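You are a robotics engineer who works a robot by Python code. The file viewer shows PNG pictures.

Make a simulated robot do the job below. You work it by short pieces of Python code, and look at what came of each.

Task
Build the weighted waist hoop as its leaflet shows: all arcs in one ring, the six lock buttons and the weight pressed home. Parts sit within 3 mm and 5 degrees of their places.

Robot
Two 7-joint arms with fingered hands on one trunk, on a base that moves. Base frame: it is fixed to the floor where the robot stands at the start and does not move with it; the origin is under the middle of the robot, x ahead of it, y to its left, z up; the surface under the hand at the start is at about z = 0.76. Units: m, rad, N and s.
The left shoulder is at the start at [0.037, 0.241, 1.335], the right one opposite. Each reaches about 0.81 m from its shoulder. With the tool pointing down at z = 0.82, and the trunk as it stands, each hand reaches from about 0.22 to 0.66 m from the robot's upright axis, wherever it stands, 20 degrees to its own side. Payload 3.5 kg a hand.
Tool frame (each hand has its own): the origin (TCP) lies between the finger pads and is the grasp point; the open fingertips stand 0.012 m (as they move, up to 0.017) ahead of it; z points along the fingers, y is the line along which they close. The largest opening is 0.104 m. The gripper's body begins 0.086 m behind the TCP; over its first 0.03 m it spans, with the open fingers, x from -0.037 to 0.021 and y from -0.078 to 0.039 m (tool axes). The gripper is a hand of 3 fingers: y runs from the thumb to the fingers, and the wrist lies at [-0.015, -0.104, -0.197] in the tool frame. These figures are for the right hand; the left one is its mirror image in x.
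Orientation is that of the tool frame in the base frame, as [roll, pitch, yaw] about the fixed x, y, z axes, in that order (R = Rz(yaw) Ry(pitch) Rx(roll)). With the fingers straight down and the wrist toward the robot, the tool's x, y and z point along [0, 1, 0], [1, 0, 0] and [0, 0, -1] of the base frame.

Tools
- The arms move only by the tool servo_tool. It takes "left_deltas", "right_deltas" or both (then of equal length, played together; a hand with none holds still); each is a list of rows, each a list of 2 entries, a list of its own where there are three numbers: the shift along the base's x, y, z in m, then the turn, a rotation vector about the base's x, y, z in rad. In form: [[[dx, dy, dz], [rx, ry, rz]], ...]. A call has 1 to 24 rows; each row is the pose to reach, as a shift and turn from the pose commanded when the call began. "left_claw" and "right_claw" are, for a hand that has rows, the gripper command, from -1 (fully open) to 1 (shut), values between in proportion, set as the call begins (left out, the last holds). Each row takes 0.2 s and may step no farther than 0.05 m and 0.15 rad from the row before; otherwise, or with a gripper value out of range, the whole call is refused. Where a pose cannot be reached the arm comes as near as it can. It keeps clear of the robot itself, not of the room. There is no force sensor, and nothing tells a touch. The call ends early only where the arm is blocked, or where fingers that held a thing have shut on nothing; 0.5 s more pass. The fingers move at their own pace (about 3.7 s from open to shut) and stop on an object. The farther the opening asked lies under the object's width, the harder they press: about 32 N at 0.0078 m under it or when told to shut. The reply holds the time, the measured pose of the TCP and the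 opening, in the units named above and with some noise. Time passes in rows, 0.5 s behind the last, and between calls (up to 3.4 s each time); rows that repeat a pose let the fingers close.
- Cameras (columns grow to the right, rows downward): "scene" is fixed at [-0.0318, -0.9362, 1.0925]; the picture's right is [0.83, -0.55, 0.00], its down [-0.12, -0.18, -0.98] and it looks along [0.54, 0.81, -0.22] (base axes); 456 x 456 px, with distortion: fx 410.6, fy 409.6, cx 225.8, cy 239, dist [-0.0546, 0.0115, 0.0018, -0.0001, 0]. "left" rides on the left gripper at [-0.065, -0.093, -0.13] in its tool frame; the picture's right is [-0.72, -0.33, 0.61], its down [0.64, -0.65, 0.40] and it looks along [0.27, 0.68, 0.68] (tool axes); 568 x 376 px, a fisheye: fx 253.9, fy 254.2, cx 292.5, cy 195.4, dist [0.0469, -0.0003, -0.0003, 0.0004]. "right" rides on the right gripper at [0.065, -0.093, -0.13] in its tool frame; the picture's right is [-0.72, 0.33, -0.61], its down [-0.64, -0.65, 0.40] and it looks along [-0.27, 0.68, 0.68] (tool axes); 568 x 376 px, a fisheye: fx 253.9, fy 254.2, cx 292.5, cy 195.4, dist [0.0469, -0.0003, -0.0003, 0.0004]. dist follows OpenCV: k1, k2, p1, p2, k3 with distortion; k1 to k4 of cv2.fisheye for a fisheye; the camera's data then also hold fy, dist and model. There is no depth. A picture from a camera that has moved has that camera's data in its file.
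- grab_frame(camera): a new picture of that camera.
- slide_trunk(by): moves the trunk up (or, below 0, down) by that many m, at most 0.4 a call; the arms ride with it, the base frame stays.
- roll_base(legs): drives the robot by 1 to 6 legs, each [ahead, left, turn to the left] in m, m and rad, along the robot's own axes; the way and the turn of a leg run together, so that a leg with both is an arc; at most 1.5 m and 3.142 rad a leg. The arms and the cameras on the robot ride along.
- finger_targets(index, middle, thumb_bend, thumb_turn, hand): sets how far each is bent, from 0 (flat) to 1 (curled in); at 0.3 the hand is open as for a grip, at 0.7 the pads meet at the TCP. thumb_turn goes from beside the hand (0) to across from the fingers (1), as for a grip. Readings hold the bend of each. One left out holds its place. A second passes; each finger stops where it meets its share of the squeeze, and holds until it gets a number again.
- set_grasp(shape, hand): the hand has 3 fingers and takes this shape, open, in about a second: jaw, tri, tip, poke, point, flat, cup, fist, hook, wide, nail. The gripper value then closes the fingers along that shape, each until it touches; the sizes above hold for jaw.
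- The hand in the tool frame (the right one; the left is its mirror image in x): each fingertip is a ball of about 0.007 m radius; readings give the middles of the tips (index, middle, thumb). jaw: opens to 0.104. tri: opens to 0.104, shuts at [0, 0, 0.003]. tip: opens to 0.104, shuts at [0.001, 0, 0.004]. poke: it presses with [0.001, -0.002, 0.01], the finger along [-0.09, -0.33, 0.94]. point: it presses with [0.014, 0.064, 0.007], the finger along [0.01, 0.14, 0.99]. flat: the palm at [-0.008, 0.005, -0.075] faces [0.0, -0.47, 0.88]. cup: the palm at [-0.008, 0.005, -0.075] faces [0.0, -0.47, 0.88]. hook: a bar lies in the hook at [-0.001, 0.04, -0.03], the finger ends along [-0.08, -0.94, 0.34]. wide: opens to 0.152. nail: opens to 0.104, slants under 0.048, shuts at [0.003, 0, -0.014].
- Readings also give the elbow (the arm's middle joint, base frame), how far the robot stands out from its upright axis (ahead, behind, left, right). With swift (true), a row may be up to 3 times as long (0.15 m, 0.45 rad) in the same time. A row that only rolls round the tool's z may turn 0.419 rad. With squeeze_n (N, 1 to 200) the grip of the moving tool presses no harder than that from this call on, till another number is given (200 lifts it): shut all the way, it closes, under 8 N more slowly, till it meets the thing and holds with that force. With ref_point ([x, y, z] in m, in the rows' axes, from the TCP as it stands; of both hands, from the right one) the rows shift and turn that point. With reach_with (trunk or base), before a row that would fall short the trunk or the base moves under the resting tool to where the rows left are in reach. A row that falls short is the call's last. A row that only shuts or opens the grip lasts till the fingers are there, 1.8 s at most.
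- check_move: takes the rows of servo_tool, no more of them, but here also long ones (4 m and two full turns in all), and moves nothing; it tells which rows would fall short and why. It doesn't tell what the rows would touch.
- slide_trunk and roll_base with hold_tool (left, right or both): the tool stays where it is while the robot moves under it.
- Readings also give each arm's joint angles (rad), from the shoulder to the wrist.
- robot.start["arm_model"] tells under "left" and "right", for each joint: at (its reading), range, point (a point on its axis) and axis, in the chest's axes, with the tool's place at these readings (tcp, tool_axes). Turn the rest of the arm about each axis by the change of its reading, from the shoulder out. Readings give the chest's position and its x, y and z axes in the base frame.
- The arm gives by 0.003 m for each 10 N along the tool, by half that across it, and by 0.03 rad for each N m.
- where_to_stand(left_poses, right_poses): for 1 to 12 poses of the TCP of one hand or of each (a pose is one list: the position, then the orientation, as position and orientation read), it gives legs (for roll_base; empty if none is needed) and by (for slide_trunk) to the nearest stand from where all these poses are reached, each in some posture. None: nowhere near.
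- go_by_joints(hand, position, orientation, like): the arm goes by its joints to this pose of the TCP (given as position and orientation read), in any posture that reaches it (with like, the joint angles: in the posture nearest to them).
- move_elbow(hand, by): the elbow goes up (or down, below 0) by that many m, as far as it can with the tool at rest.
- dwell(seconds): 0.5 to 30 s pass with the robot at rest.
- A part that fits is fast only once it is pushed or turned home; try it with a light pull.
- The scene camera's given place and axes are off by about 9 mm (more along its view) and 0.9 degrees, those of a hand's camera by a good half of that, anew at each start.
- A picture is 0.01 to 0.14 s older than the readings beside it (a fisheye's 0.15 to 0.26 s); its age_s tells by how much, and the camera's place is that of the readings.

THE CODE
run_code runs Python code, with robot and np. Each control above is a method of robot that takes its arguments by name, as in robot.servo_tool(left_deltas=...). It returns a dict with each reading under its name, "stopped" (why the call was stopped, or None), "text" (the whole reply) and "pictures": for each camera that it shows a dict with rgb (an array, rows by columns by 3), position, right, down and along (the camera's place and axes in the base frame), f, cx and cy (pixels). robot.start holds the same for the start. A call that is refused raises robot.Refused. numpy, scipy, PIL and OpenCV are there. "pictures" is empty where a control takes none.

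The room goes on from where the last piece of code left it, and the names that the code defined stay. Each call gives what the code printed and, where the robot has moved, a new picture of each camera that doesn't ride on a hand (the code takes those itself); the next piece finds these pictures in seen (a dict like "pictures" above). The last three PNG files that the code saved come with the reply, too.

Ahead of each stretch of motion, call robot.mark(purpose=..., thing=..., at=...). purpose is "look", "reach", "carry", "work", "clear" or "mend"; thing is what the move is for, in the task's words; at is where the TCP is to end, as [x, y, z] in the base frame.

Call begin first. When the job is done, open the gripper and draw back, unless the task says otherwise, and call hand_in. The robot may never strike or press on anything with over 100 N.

Request:
begin()

```text
The code runs in /workdir/runs/start0.
t: 0.0
left_position: [0.441, 0.0639, 1.0982]
left_orientation: [-3.141, 0.0, 1.571]
left_width: 0.1036
left_shape: jaw
left_bend: [0.3, 0.3, 0.3, 0.97]
left_fingertips: [[-0.0062, 0.0581, 0.0035], [0.0111, 0.0588, 0.0044], [-0.0002, -0.0593, 0.002]]
left_joint angles: [0.583, -0.024, -0.585, 2.087, -0.089, -2.005, 0.543]
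left_elbow: [0.2112, 0.2183, 1.0878]
right_position: [0.3933, -0.2486, 1.0745]
right_orientation: [-3.141, 0.001, 1.572]
right_width: 0.1036
right_shape: jaw
right_bend: [0.3, 0.3, 0.3, 0.97]
right_fingertips: [[0.0062, 0.058, 0.0028], [-0.0113, 0.0583, 0.0037], [0.0006, -0.0587, 0.0017]]
right_joint angles: [0.25, 0.379, -0.082, 2.416, 0.319, -1.902, 0.353]
right_elbow: [0.1211, -0.3459, 1.0647]
trunk travel left (down, up): [-0.43, 0.324]
robot x, y, heading: [-0.0011, -0.0025, 0.001]
stands out: [0.517, 0.24, 0.302, 0.413]
chest position: [0.0169, 0.0009, 1.3367]
chest axes: [[0.9989, 0.0, -0.0473], [0.0, 1.0, 0.0], [0.0473, 0.0, 0.9989]]
at 0 s; pictures: scene
```

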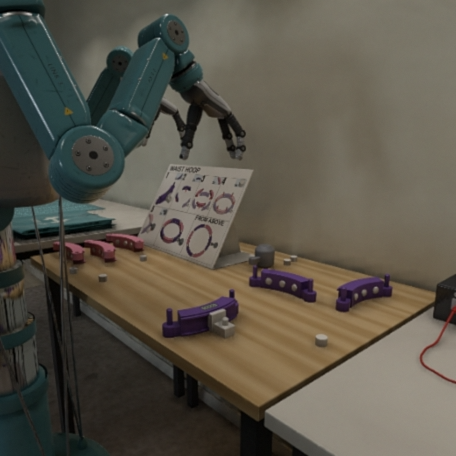

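```python
from PIL import Image
import cv2, json
print(robot.start.keys())
def save(p,name,scale=1):
    im=Image.fromarray(p['rgb'])
    if scale!=1: im=im.resize((int(im.width*scale),int(im.height*scale)),Image.LANCZOS)
    im.save(name)
P={}
for c in ['scene','left','right']:
    r=robot.grab_frame(camera=c)
    P[c]=r['pictures'][c]
    print({k:v for k,v in P[c].items() if k!='rgb'})
    save(P[c],c+'.png',2.5)
print(robot.start['arm_model'])
```

```text
dict_keys(['stopped', 'text', 't', 'left_position', 'left_orientation', 'left_width', 'left_shape', 'left_bend', 'left_fingertips', 'left_joint angles', 'left_elbow', 'right_position', 'right_orientation', 'right_width', 'right_shape', 'right_bend', 'right_fingertips', 'right_joint angles', 'right_elbow', 'trunk travel left (down, up)', 'robot x, y, heading', 'stands out', 'chest position', 'chest axes', 'pictures', 'arm_model'])
{'position': array([-0.0318, -0.9362,  1.0925]), 'right': array([ 0.8324, -0.5542,  0.    ]), 'down': array([-0.1204, -0.1808, -0.9761]), 'along': array([ 0.541 ,  0.8125, -0.2173]), 'f': 410.6, 'cx': 225.8, 'cy': 239.0, 'fy': 409.6, 'dist': array([-0.0546,  0.0115,  0.0018, -0.0001,  0.    ]), 'model': 'radial', 'age_s': 0.023}
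{'position': array([ 3.4760e-01, -1.1000e-03,  1.2301e+00]), 'right': array([-0.3258, -0.7191, -0.6138]), 'down': array([-0.653 ,  0.6406, -0.404 ]), 'along': array([ 0.6837,  0.2692, -0.6783]), 'f': 253.9, 'cx': 292.5, 'cy': 195.4, 'fy': 254.2, 'dist': array([ 0.0469, -0.0003, -0.0003,  0.0004]), 'model': 'fisheye', 'age_s': 0.209}
{'position': array([ 0.2998, -0.1838,  1.2044]), 'right': array([ 0.3259, -0.7192,  0.6136]), 'down': array([-0.654 , -0.6401, -0.403 ]), 'along': array([ 0.6826, -0.27  , -0.679 ]), 'f': 253.9, 'cx': 292.5, 'cy': 195.4, 'fy': 254.2, 'dist': array([ 0.0469, -0.0003, -0.0003,  0.0004]), 'model': 'fisheye', 'age_s': 0.179}
{'left': {'at': [0.58224, -0.02374, -0.58416, 2.08706, -0.08919, -2.00591, 0.54192], 'range': [[-1.15192, 2.96706], [-0.40143, 2.56563], [-2.56563, 2.56563], [0.03491, 2.51327], [-2.86234, 2.86234], [-2.00713, 2.00713], [-3.00197, 3.00197]], 'point': [[0.02, 0.1735, 0.0], [0.02, 0.2405, 0.0], [0.0697, 0.2384, -0.0755], [0.2056, 0.2175, -0.2383], [0.2584, 0.1675, -0.1794], [0.3205, 0.0789, -0.0241], [0.3557, 0.0789, -0.0664]], 'axis': [[0.0, -1.0, 0.0], [0.8352, 0.0, 0.5499], [-0.5498, 0.0237, 0.835], [-0.4715, -0.8339, -0.2868], [-0.3283, 0.4678, -0.8206], [-0.3967, -0.8567, -0.3297], [-0.639, -0.0002, 0.7692]], 'slides': [False, False, False, False, False, False, False], 'tcp': [0.4342, 0.0638, -0.2162], 'tool_axes': [[-0.0001, 1.0, 0.0001], [0.9989, 0.0001, 0.0474], [0.0474, 0.0001, -0.9989]]}, 'right': {'at': [0.24993, 0.37821, -0.08273, 2.41571, 0.31974, -1.90276, 0.35291], 'range': [[-1.15192, 2.96706], [-0.40143, 2.56563], [-2.56563, 2.56563], [0.03491, 2.51327], [-2.86234, 2.86234], [-2.00713, 2.00713], [-3.00197, 3.00197]], 'point': [[0.02, -0.1735, 0.0], [0.02, -0.2405, 0.0], [0.0408, -0.2739, -0.0815], [0.1173, -0.3497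, -0.2653], [0.1848, -0.3259, -0.205], [0.2746, -0.264, -0.0503], [0.3097, -0.264, -0.0926]], 'axis': [[0.0, -1.0, 0.0], [-0.9689, 0.0, -0.2474], [0.2299, -0.3693, -0.9004], [-0.0109, -0.9261, 0.377], [0.4741, 0.3272, 0.8174], [0.2663, -0.9382, 0.221], [0.639, 0.0001, -0.7692]], 'slides': [False, False, False, False, False, False, False], 'tcp': [0.3882, -0.2489, -0.2424], 'tool_axes': [[-0.0005, 1.0, -0.0002], [0.9989, 0.0005, 0.0474], [0.0474, -0.0002, -0.9989]]}}
at 0 s; pictures: scene.png, left.png, right.png
```

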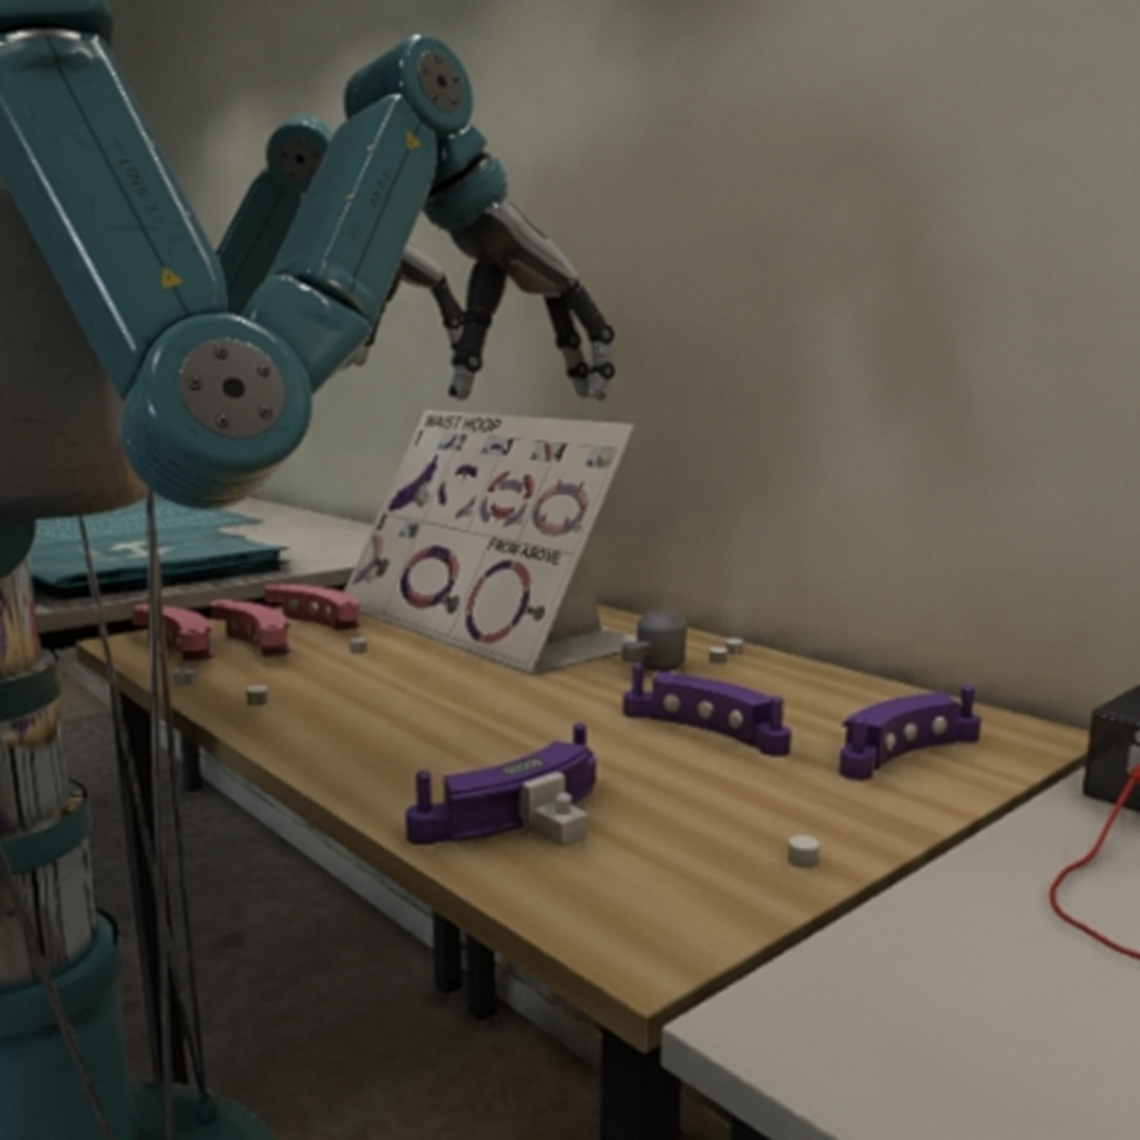

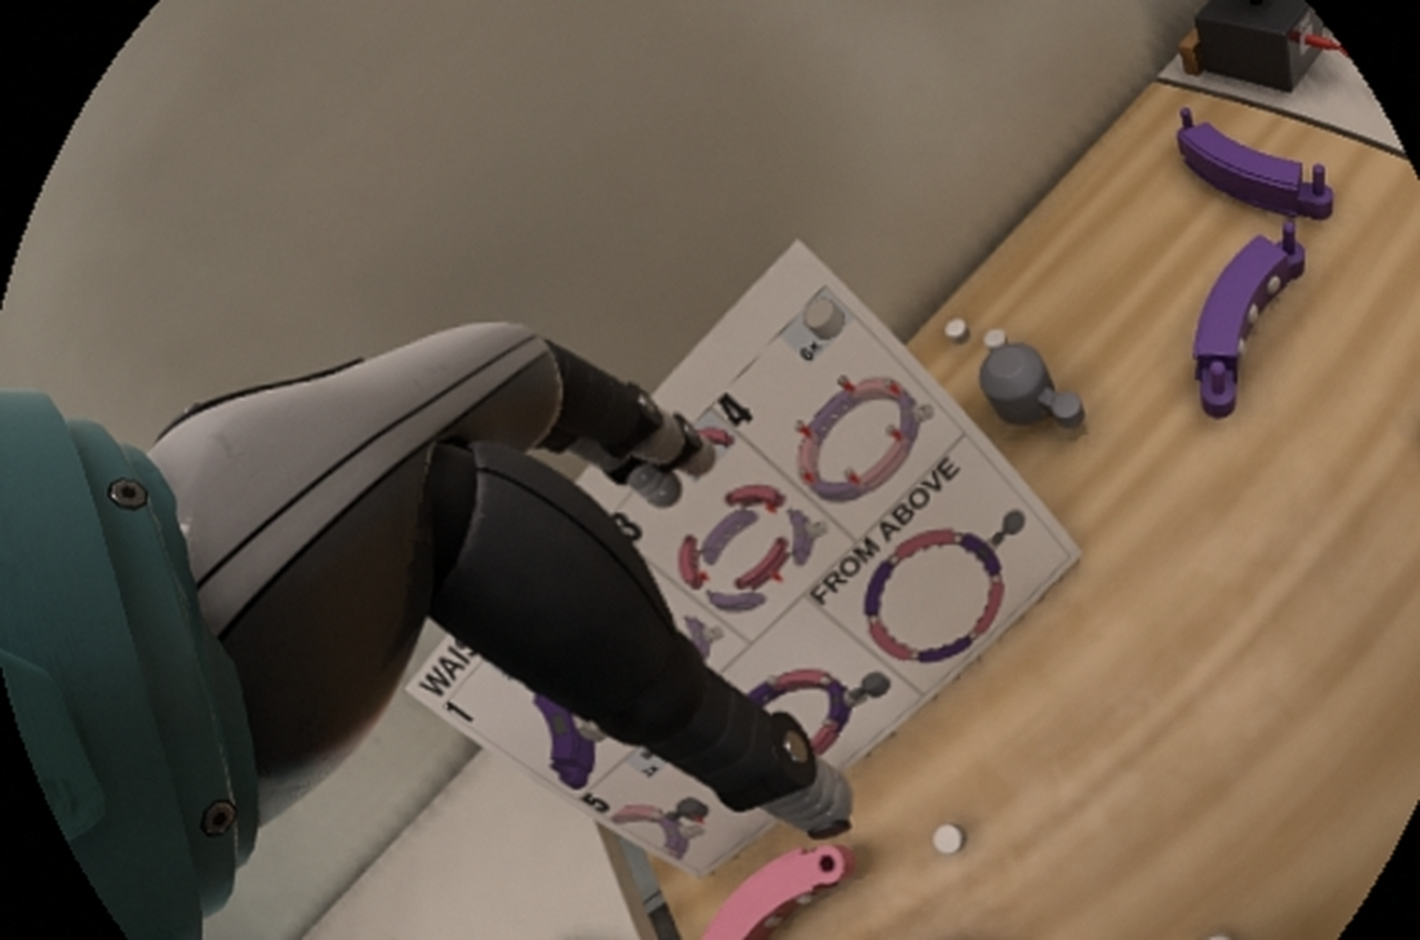

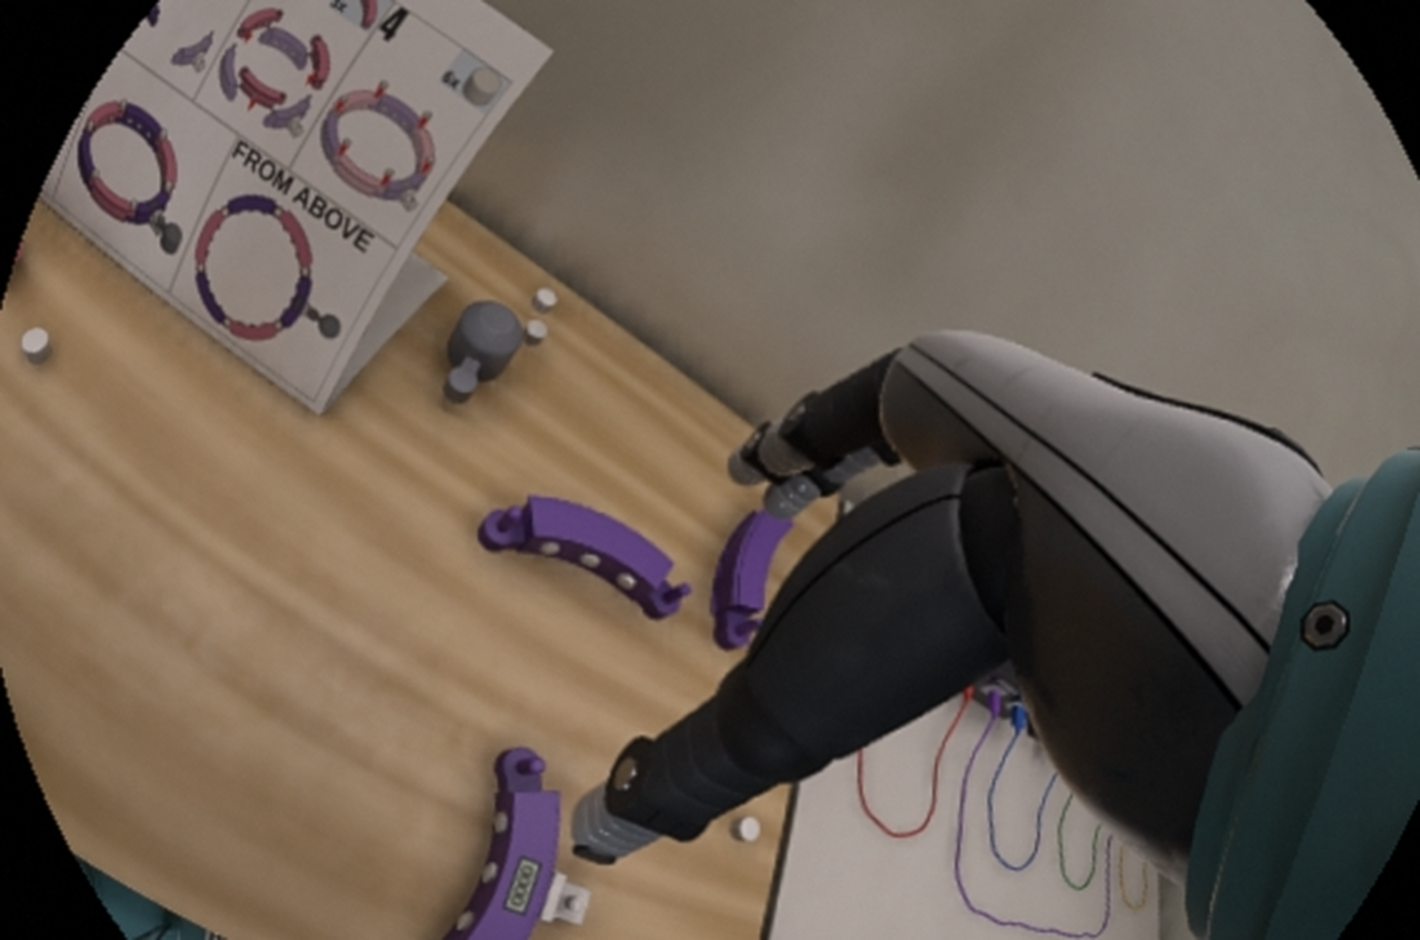

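```python
from scipy.spatial.transform import Rotation as Rot
from scipy.optimize import least_squares
def grab(c,n=6):
    ims=[];pos=[];ax=[]
    for i in range(n):
        r=robot.grab_frame(camera=c); p=r['pictures'][c]; ims.append(p['rgb'].astype(np.float32))
        pos.append(p['position']); ax.append([p['right'],p['down'],p['along']])
    q=dict(p); q['rgbf']=np.mean(ims,0); q['rgb']=np.clip(q['rgbf']+.5,0,255).astype(np.uint8)
    q['position']=np.mean(pos,0); A=np.mean(ax,0); U,S,Vt=np.linalg.svd(A); A=U@Vt
    q['right'],q['down'],q['along']=A
    q['cam']=c; q['read']={k:v for k,v in r.items() if k not in('pictures','text')}
    return q
def camR(p): return np.array([p['right'],p['down'],p['along']])
def proj(p,X):
    X=np.asarray(X,float); sh=X.shape[:-1]; X=X.reshape(-1,3)
    Y=(X-p['position'])@camR(p).T
    d=p['dist']
    if p['model']=='fisheye':
        r=np.hypot(Y[:,0],Y[:,1])+1e-12; th=np.arctan2(r,Y[:,2])
        td=th*(1+d[0]*th**2+d[1]*th**4+d[2]*th**6+d[3]*th**8)
        x=td*Y[:,0]/r; y=td*Y[:,1]/r
    else:
        a=Y[:,0]/Y[:,2]; b=Y[:,1]/Y[:,2]; r2=a*a+b*b
        k=1+d[0]*r2+d[1]*r2**2+d[4]*r2**3
        x=a*k+2*d[2]*a*b+d[3]*(r2+2*a*a); y=b*k+d[2]*(r2+2*b*b)+2*d[3]*a*b
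    return np.stack([p['f']*x+p['cx'],p['fy']*y+p['cy']],-1).reshape(sh+(2,))
def ray(p,uv):
    uv=np.asarray(uv,float); sh=uv.shape[:-1]; uv=uv.reshape(-1,2)
    x=(uv[:,0]-p['cx'])/p['f']; y=(uv[:,1]-p['cy'])/p['fy']; d=p['dist']
    if p['model']=='fisheye':
        td=np.hypot(x,y)+1e-12; th=td.copy()
        for i in range(20): th=td/(1+d[0]*th**2+d[1]*th**4+d[2]*th**6+d[3]*th**8)
        v=np.stack([np.sin(th)*x/td,np.sin(th)*y/td,np.cos(th)],-1)
    else:
        a,b=x.copy(),y.copy()
        for i in range(20):
            r2=a*a+b*b; k=1+d[0]*r2+d[1]*r2**2+d[4]*r2**3
            a,b=(x-2*d[2]*a*b-d[3]*(r2+2*a*a))/k,(y-d[2]*(r2+2*b*b)-2*d[3]*a*b)/k
        v=np.stack([a,b,np.ones_like(a)],-1); v/=np.linalg.norm(v,axis=1)[:,None]
    return (v@camR(p)).reshape(sh+(3,))
def onz(p,uv,z):
    v=ray(p,uv); t=(z-p['position'][2])/v[...,2]
    return p['position']+v*t[...,None]
def tri(obs):
    A=np.zeros((3,3));b=np.zeros(3)
    for p,uv in obs:
        v=ray(p,uv);M=np.eye(3)-np.outer(v,v);A+=M;b+=M@p['position']
    X=np.linalg.solve(A,b)
    return X,[np.round(proj(p,X)-uv,1) for p,uv in obs]
def plane(p,o,ex,ey,w,h,res):
    u,v=np.meshgrid(np.arange(int(w/res))*res,np.arange(int(h/res))*res)
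    X=np.asarray(o)+u[...,None]*np.asarray(ex)+v[...,None]*np.asarray(ey)
    m=proj(p,X).astype(np.float32)
    return cv2.remap(p['rgb'],m[...,0],m[...,1],cv2.INTER_CUBIC)
def top(p,z,x0,x1,y0,y1,res=0.001,grid=0.05):
    im=plane(p,[x1,y1,z],[0,-1,0],[-1,0,0],y1-y0,x1-x0,res).copy()
    if grid:
        ov=im.copy()
        for x in np.arange(np.ceil(x0/grid)*grid,x1,grid):
            r=int(round((x1-x)/res)); cv2.line(ov,(0,r),(im.shape[1],r),(0,255,255),1); cv2.putText(im,'%.2f'%x,(2,r-2),0,0.4,(255,255,0),1);cv2.putText(ov,'%.2f'%x,(2,r-2),0,0.4,(255,255,0),1)
        for y in np.arange(np.ceil(y0/grid)*grid,y1,grid):
            c=int(round((y1-y)/res)); cv2.line(ov,(c,0),(c,im.shape[0]),(0,255,255),1); cv2.putText(im,'%.2f'%y,(c+2,12),0,0.4,(255,255,0),1);cv2.putText(ov,'%.2f'%y,(c+2,12),0,0.4,(255,255,0),1)
        im=cv2.addWeighted(im,0.75,ov,0.25,0)
    return im
def crop(p,u0,v0,u1,v1,s=6,gain=1.0,tick=10):
    im=p['rgb'] if isinstance(p,dict) else p
    u,v=np.meshgrid(u0+np.arange((u1-u0)*s)/s,v0+np.arange((v1-v0)*s)/s)
    o=cv2.remap(im,u.astype(np.float32),v.astype(np.float32),cv2.INTER_CUBIC)
    o=np.clip(o.astype(float)*gain,0,255).astype(np.uint8)
    if tick:
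        for a in range(int(np.ceil(u0/tick))*tick,int(u1),tick):
            c=int((a-u0)*s); cv2.line(o,(c,0),(c,6),(255,255,0),1); cv2.putText(o,str(a),(c+1,16),0,0.35,(255,255,0),1)
        for a in range(int(np.ceil(v0/tick))*tick,int(v1),tick):
            c=int((a-v0)*s); cv2.line(o,(0,c),(6,c),(255,255,0),1); cv2.putText(o,str(a),(8,c+4),0,0.35,(255,255,0),1)
    return o
def sv(a,n): Image.fromarray(a).save(n)
S0=grab('scene',12);L0=grab('left',10);R0=grab('right',10)
print(S0['read']['t'])
sv(crop(S0,130,155,260,275,9,1.4),'a.png')
sv(crop(L0,150,90,440,360,4,1.4,20),'b.png')
sv(crop(R0,0,0,240,180,5,1.4,20),'c.png')
```

```text
Traceback (most recent call last):
  File "code2", line 79, in <module>
    print(S0['read']['t'])
          ~~~~~~~~~~^^^^^
KeyError: 't'
at 0 s; pictures: none, as the robot has not moved
```

```python
print(S0['read'])
sv(crop(S0,130,155,260,275,9,1.4),'a.png')
sv(crop(L0,150,90,440,360,4,1.4,20),'b.png')
sv(crop(R0,0,0,240,180,5,1.4,20),'c.png')
```

```text
{'stopped': None, 'taken': ''}
at 0 s; pictures: a.png, b.png, c.png
```

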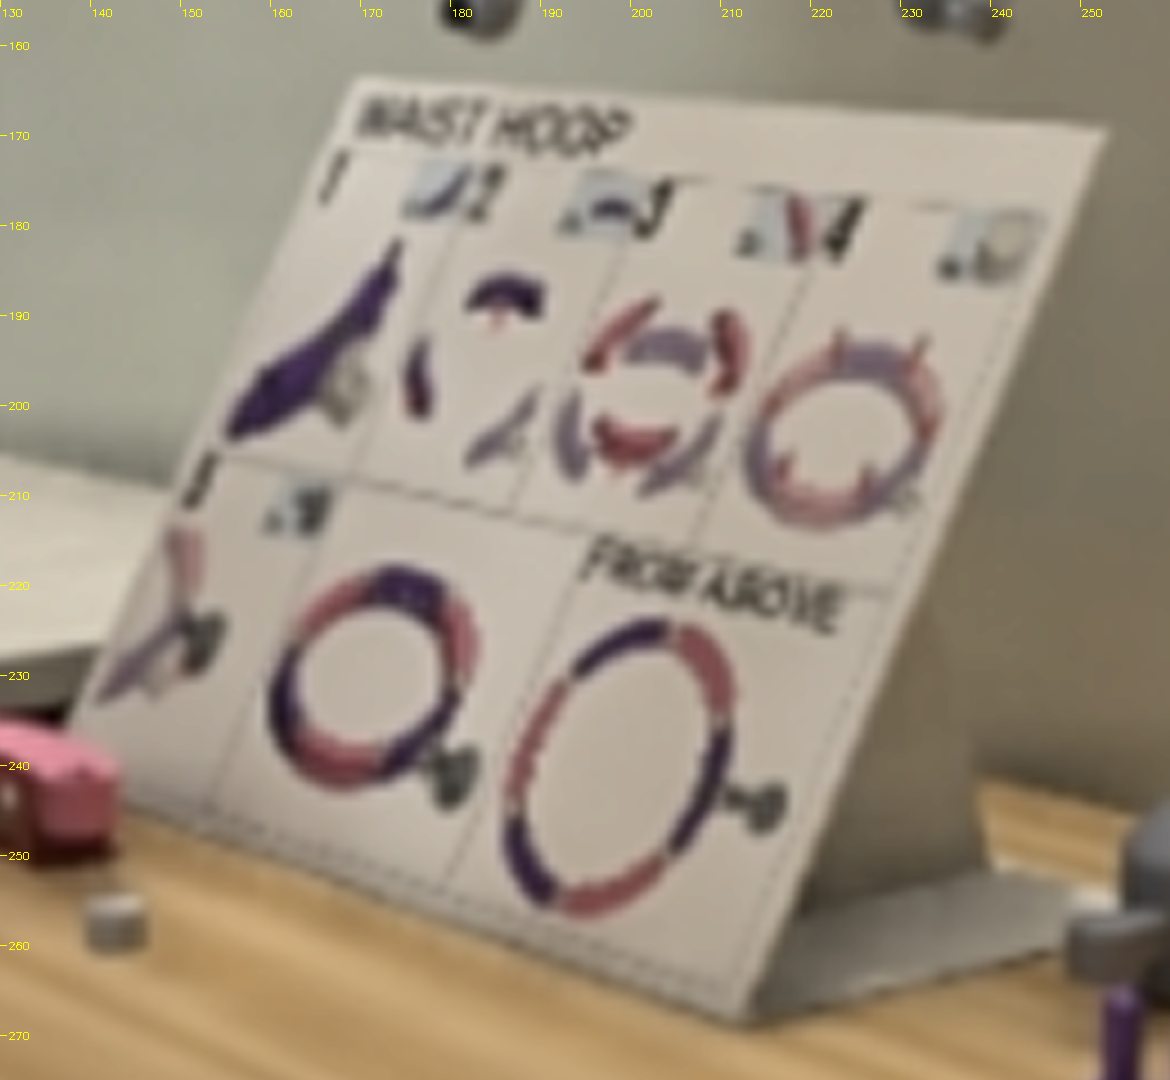

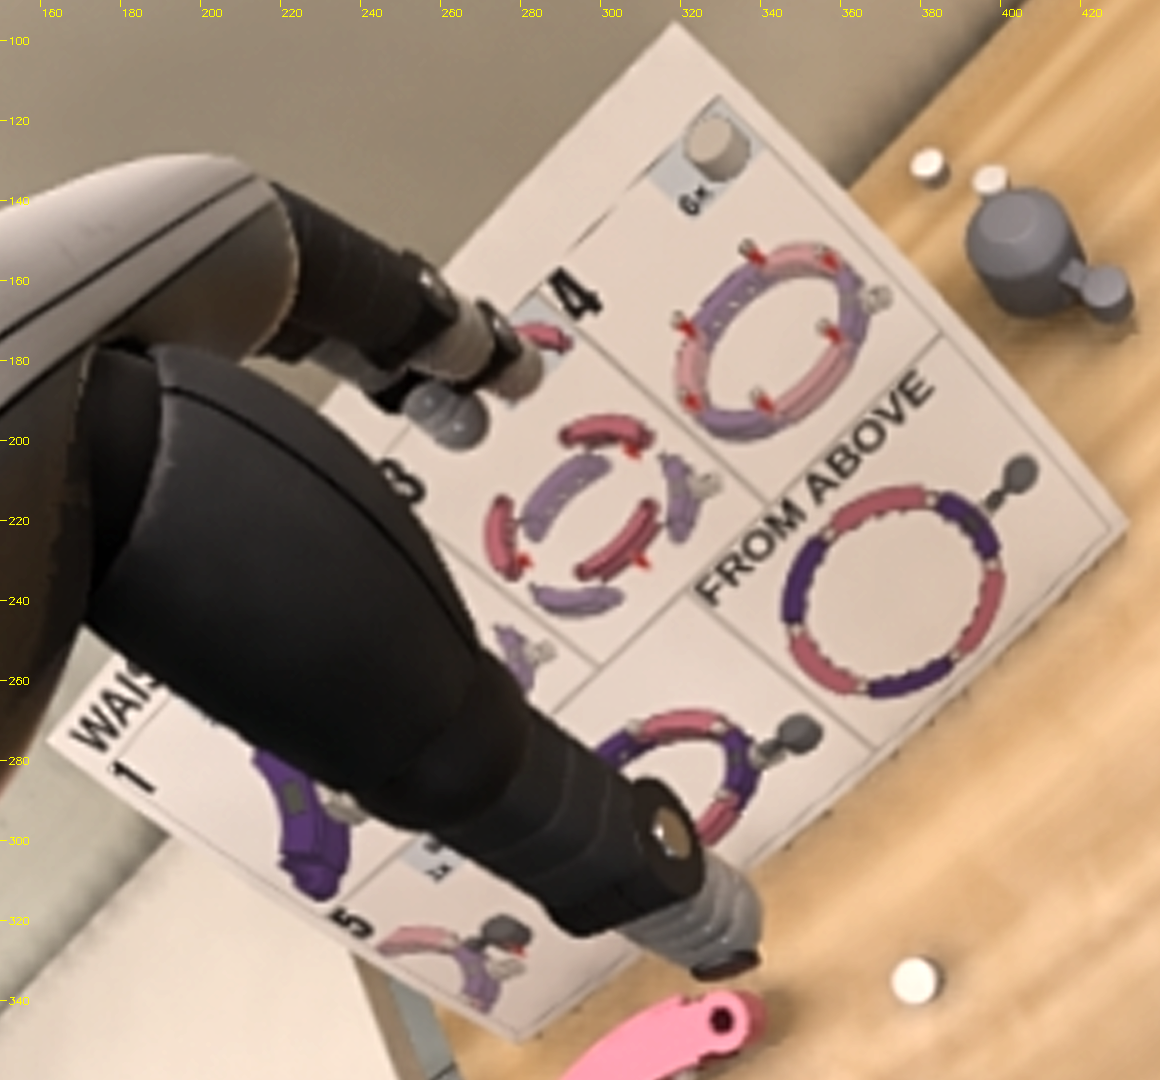

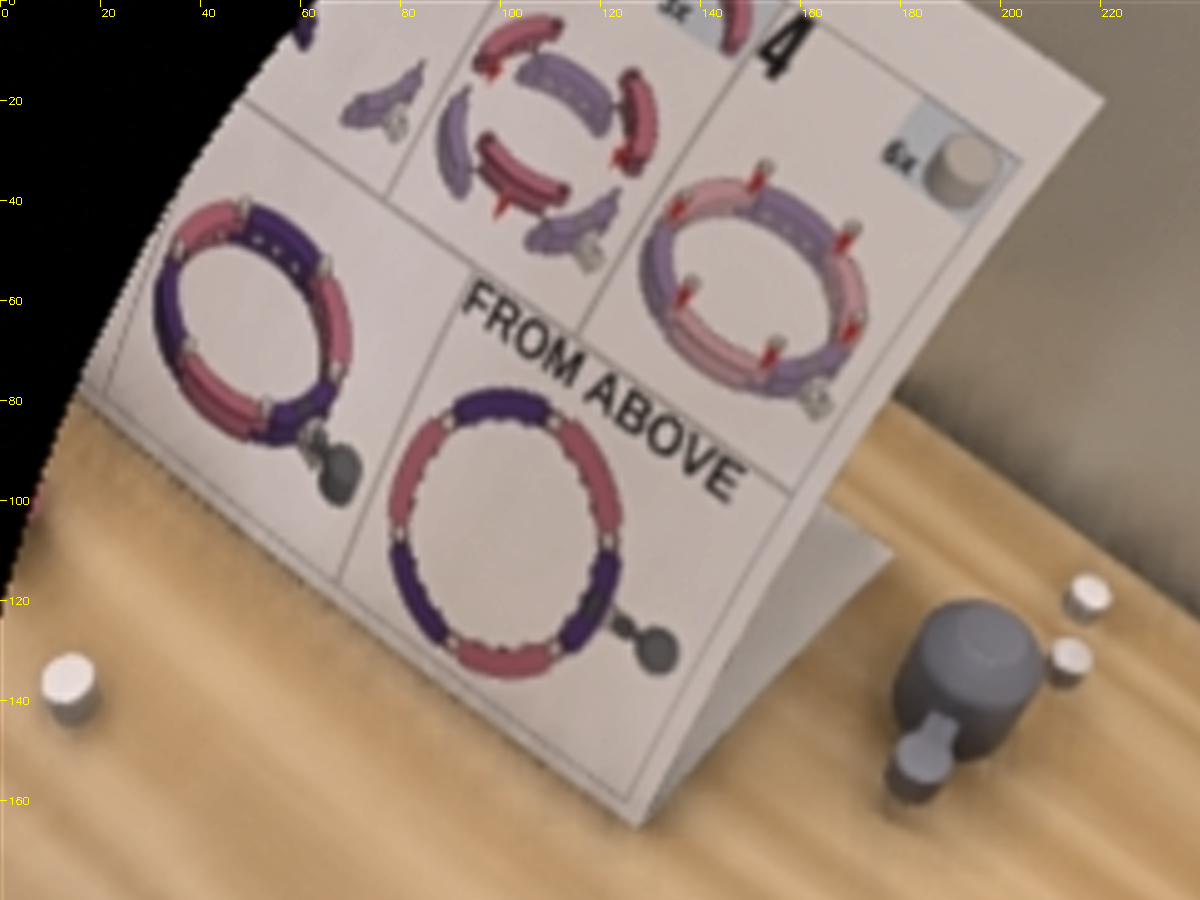

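```python
for p,n in [(S0,'a'),(L0,'b'),(R0,'c')]:
    sv(top(p,0.76,0.15,0.95,-0.65,0.65,0.001),n+'.png')
```

```text
at 0 s; pictures: a.png, b.png, c.png
```

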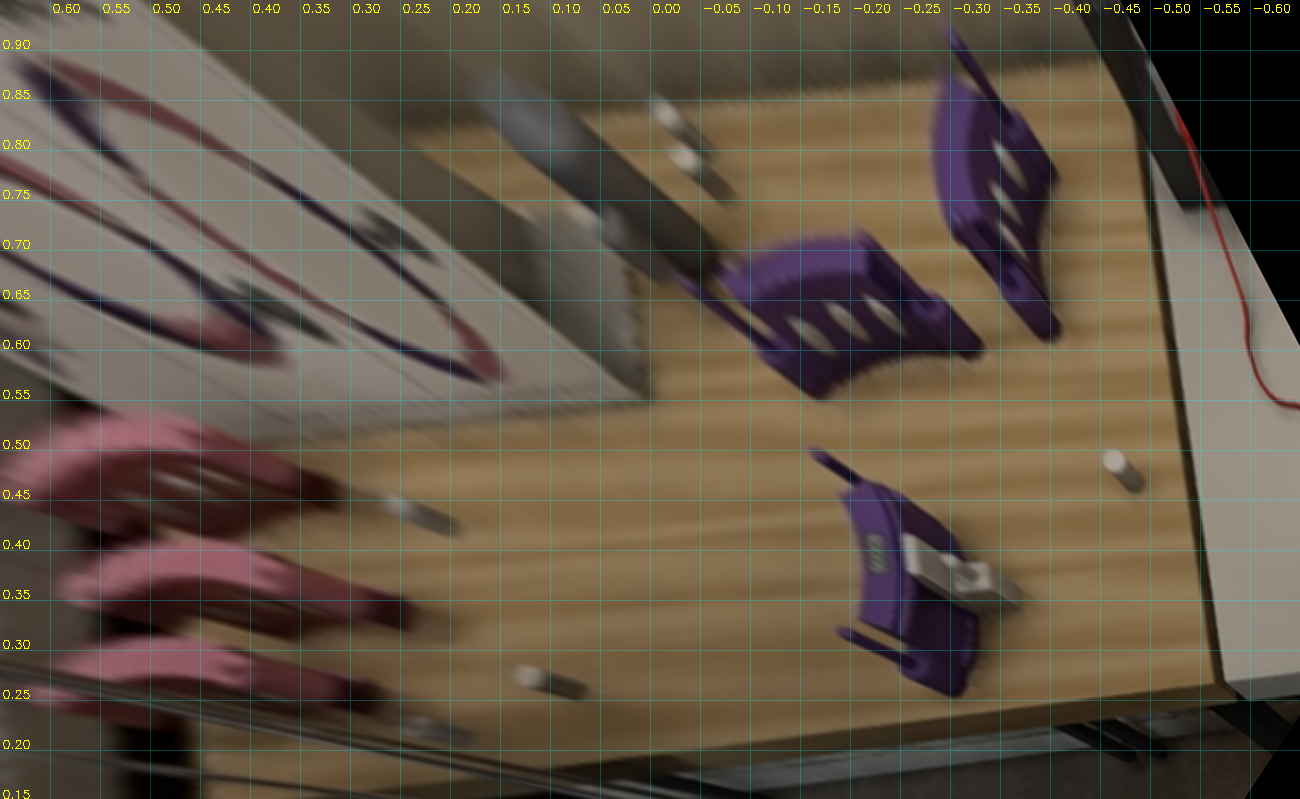

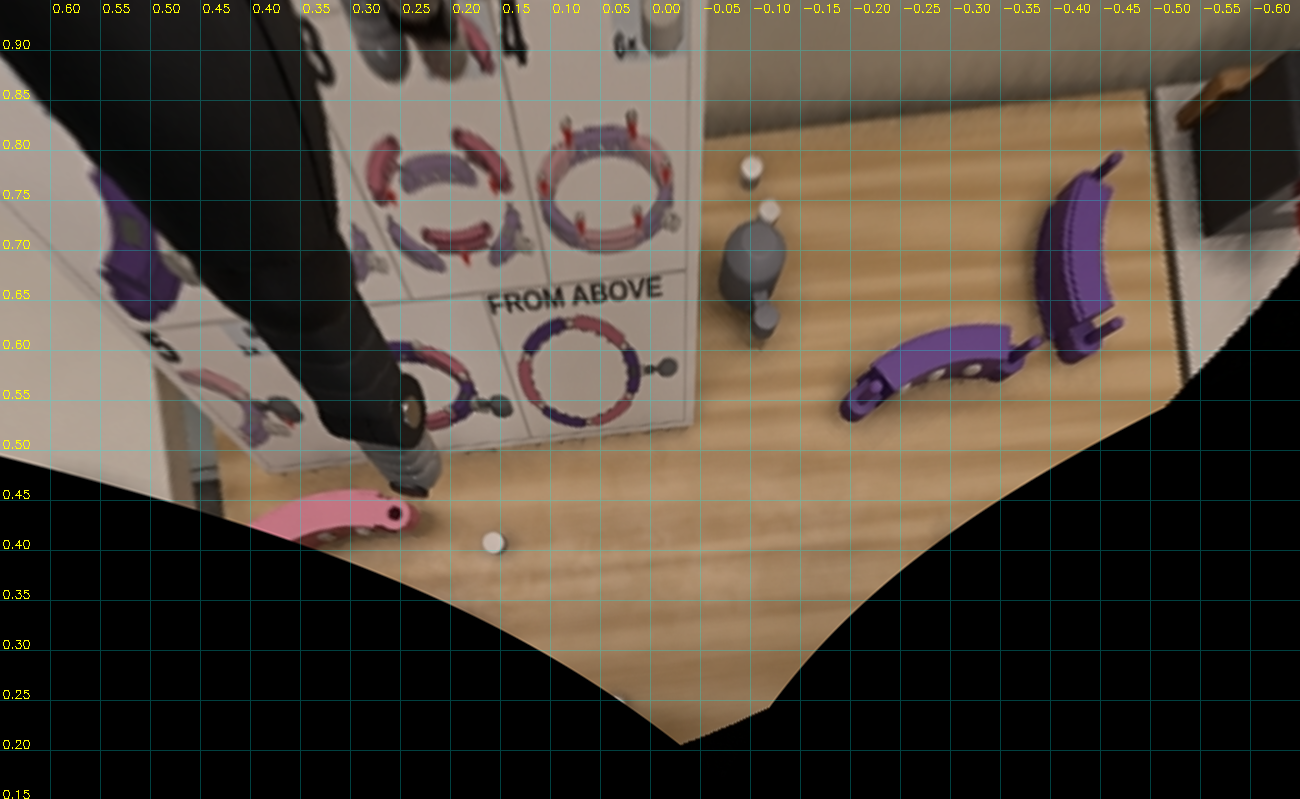

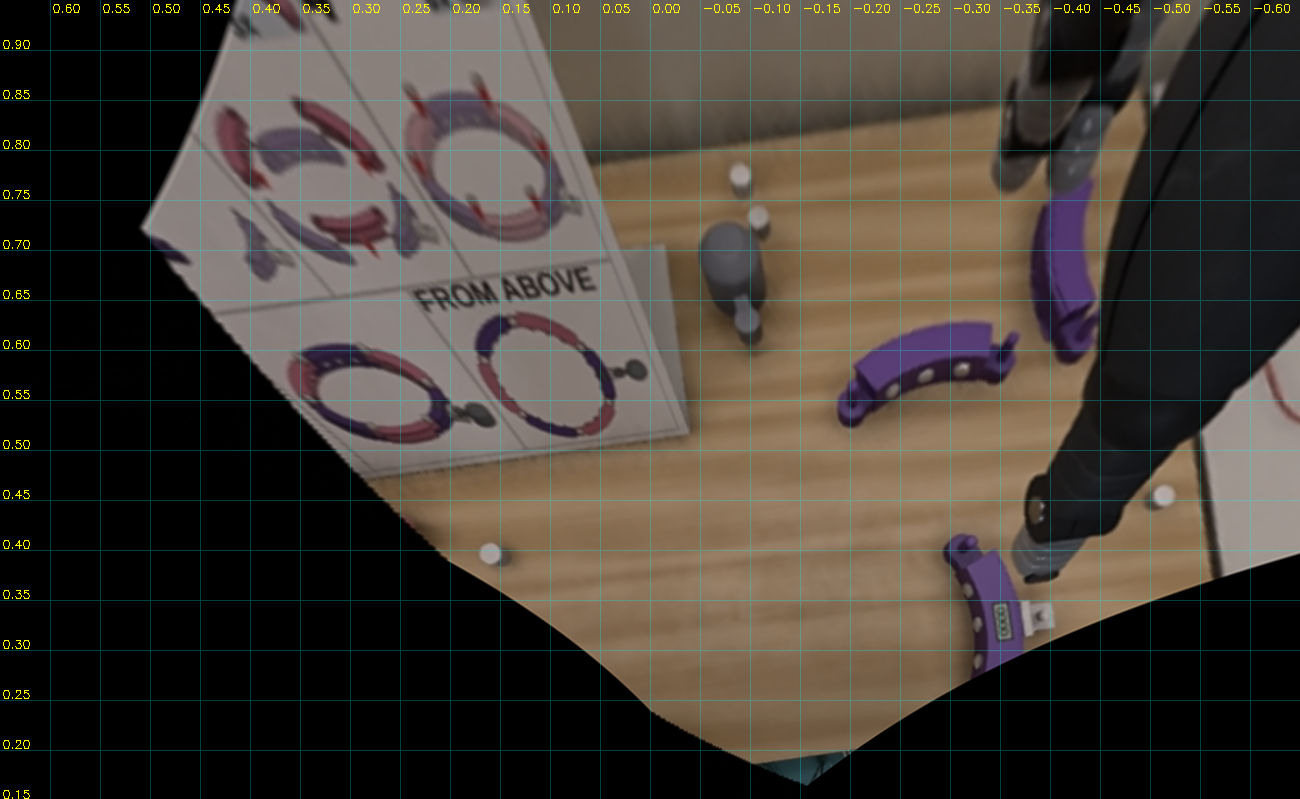

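```python
sv(crop(S0,150,230,410,360,6,1.5),'a.png')
sv(crop(S0,30,215,170,300,10,1.5),'b.png')
sv(crop(R0,160,180,330,376,6,1.5),'c.png')
```

```text
at 0 s; pictures: a.png, b.png, c.png
```

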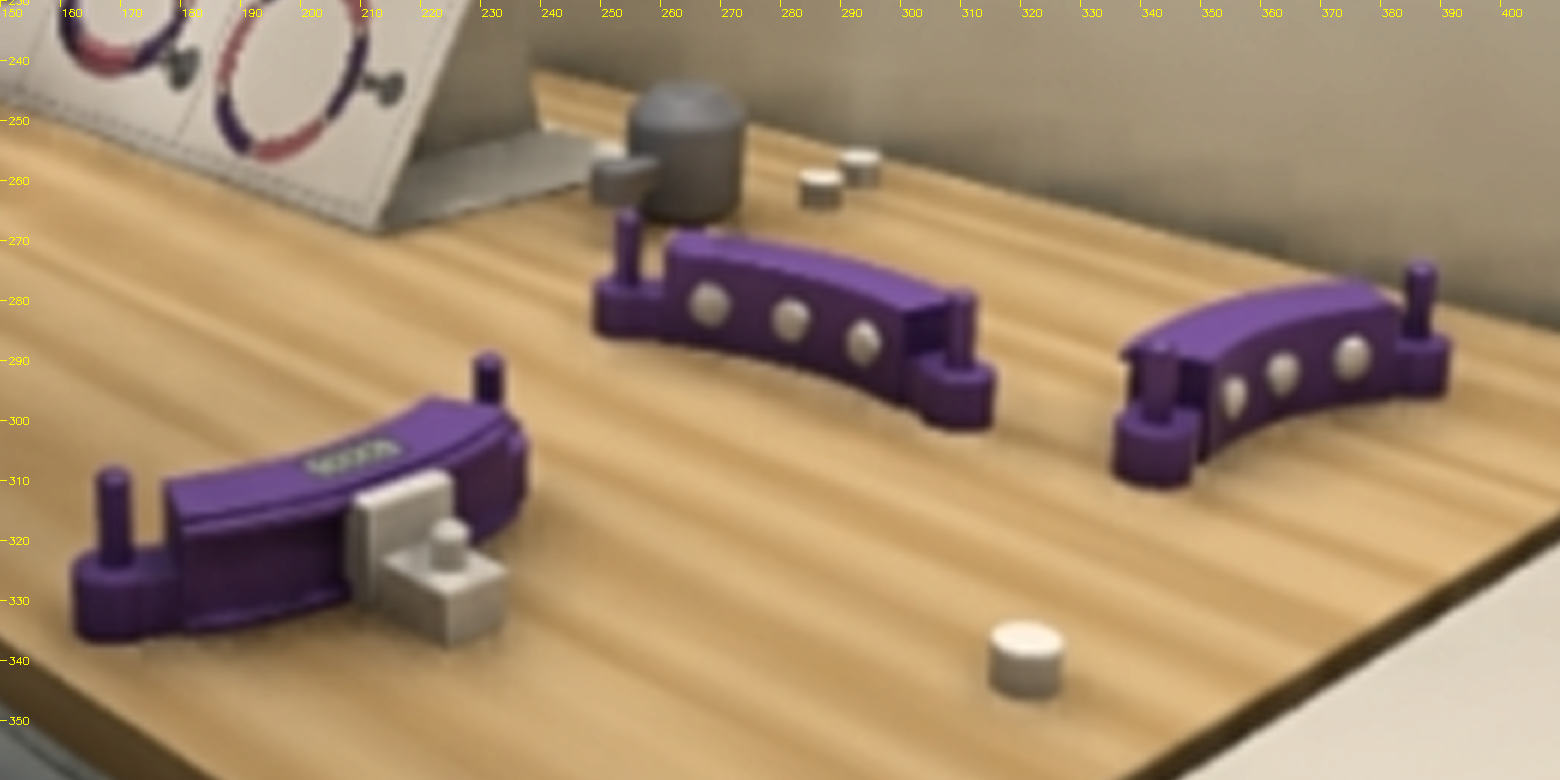

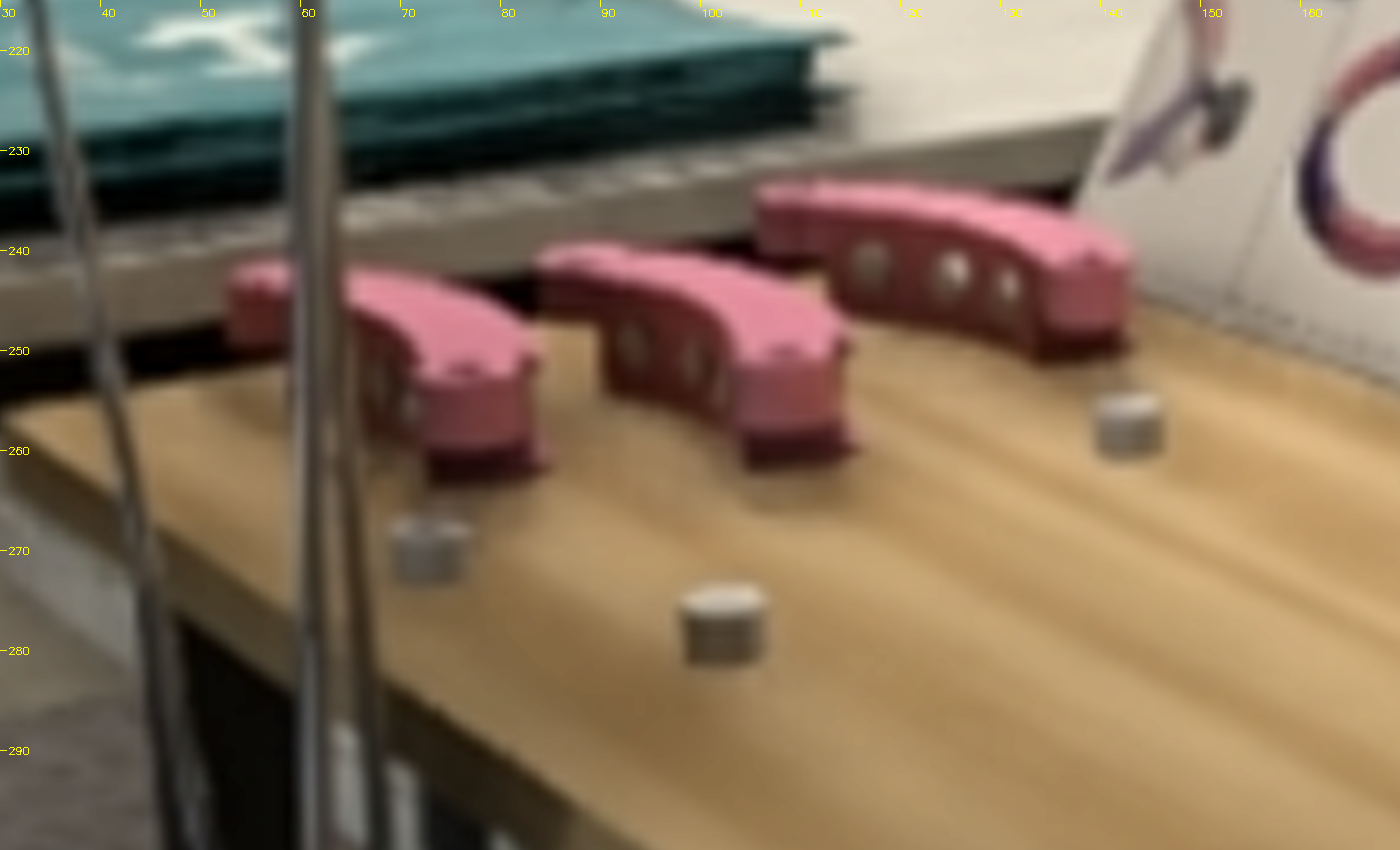

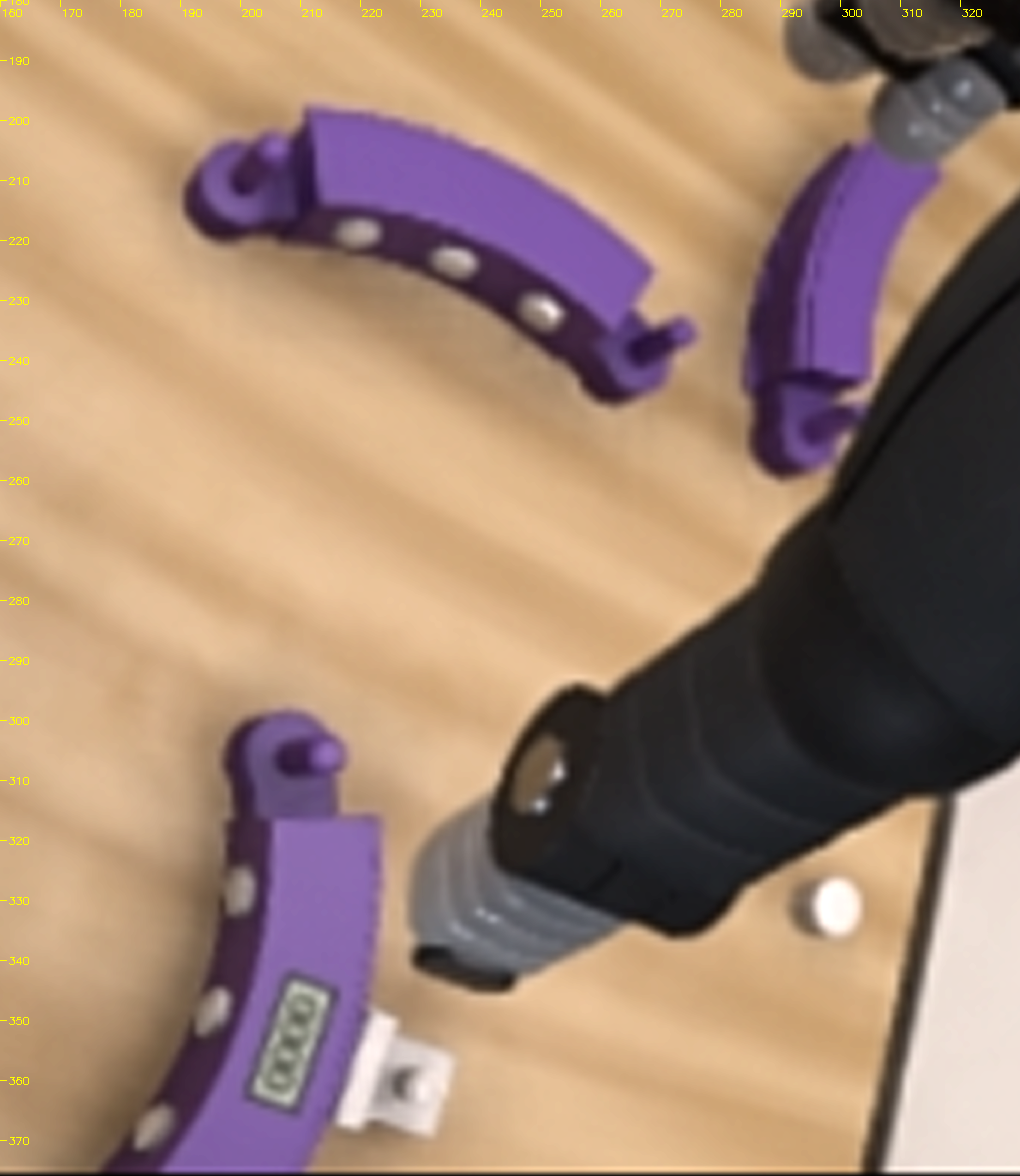

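```python
sv(crop(L0,365,20,555,185,7,1.5),'a.png')
sv(crop(S0,230,270,456,456,6,1.5),'b.png')
sv(crop(S0,140,70,280,180,9,1.6),'c.png')
```

```text
at 0 s; pictures: a.png, b.png, c.png
```

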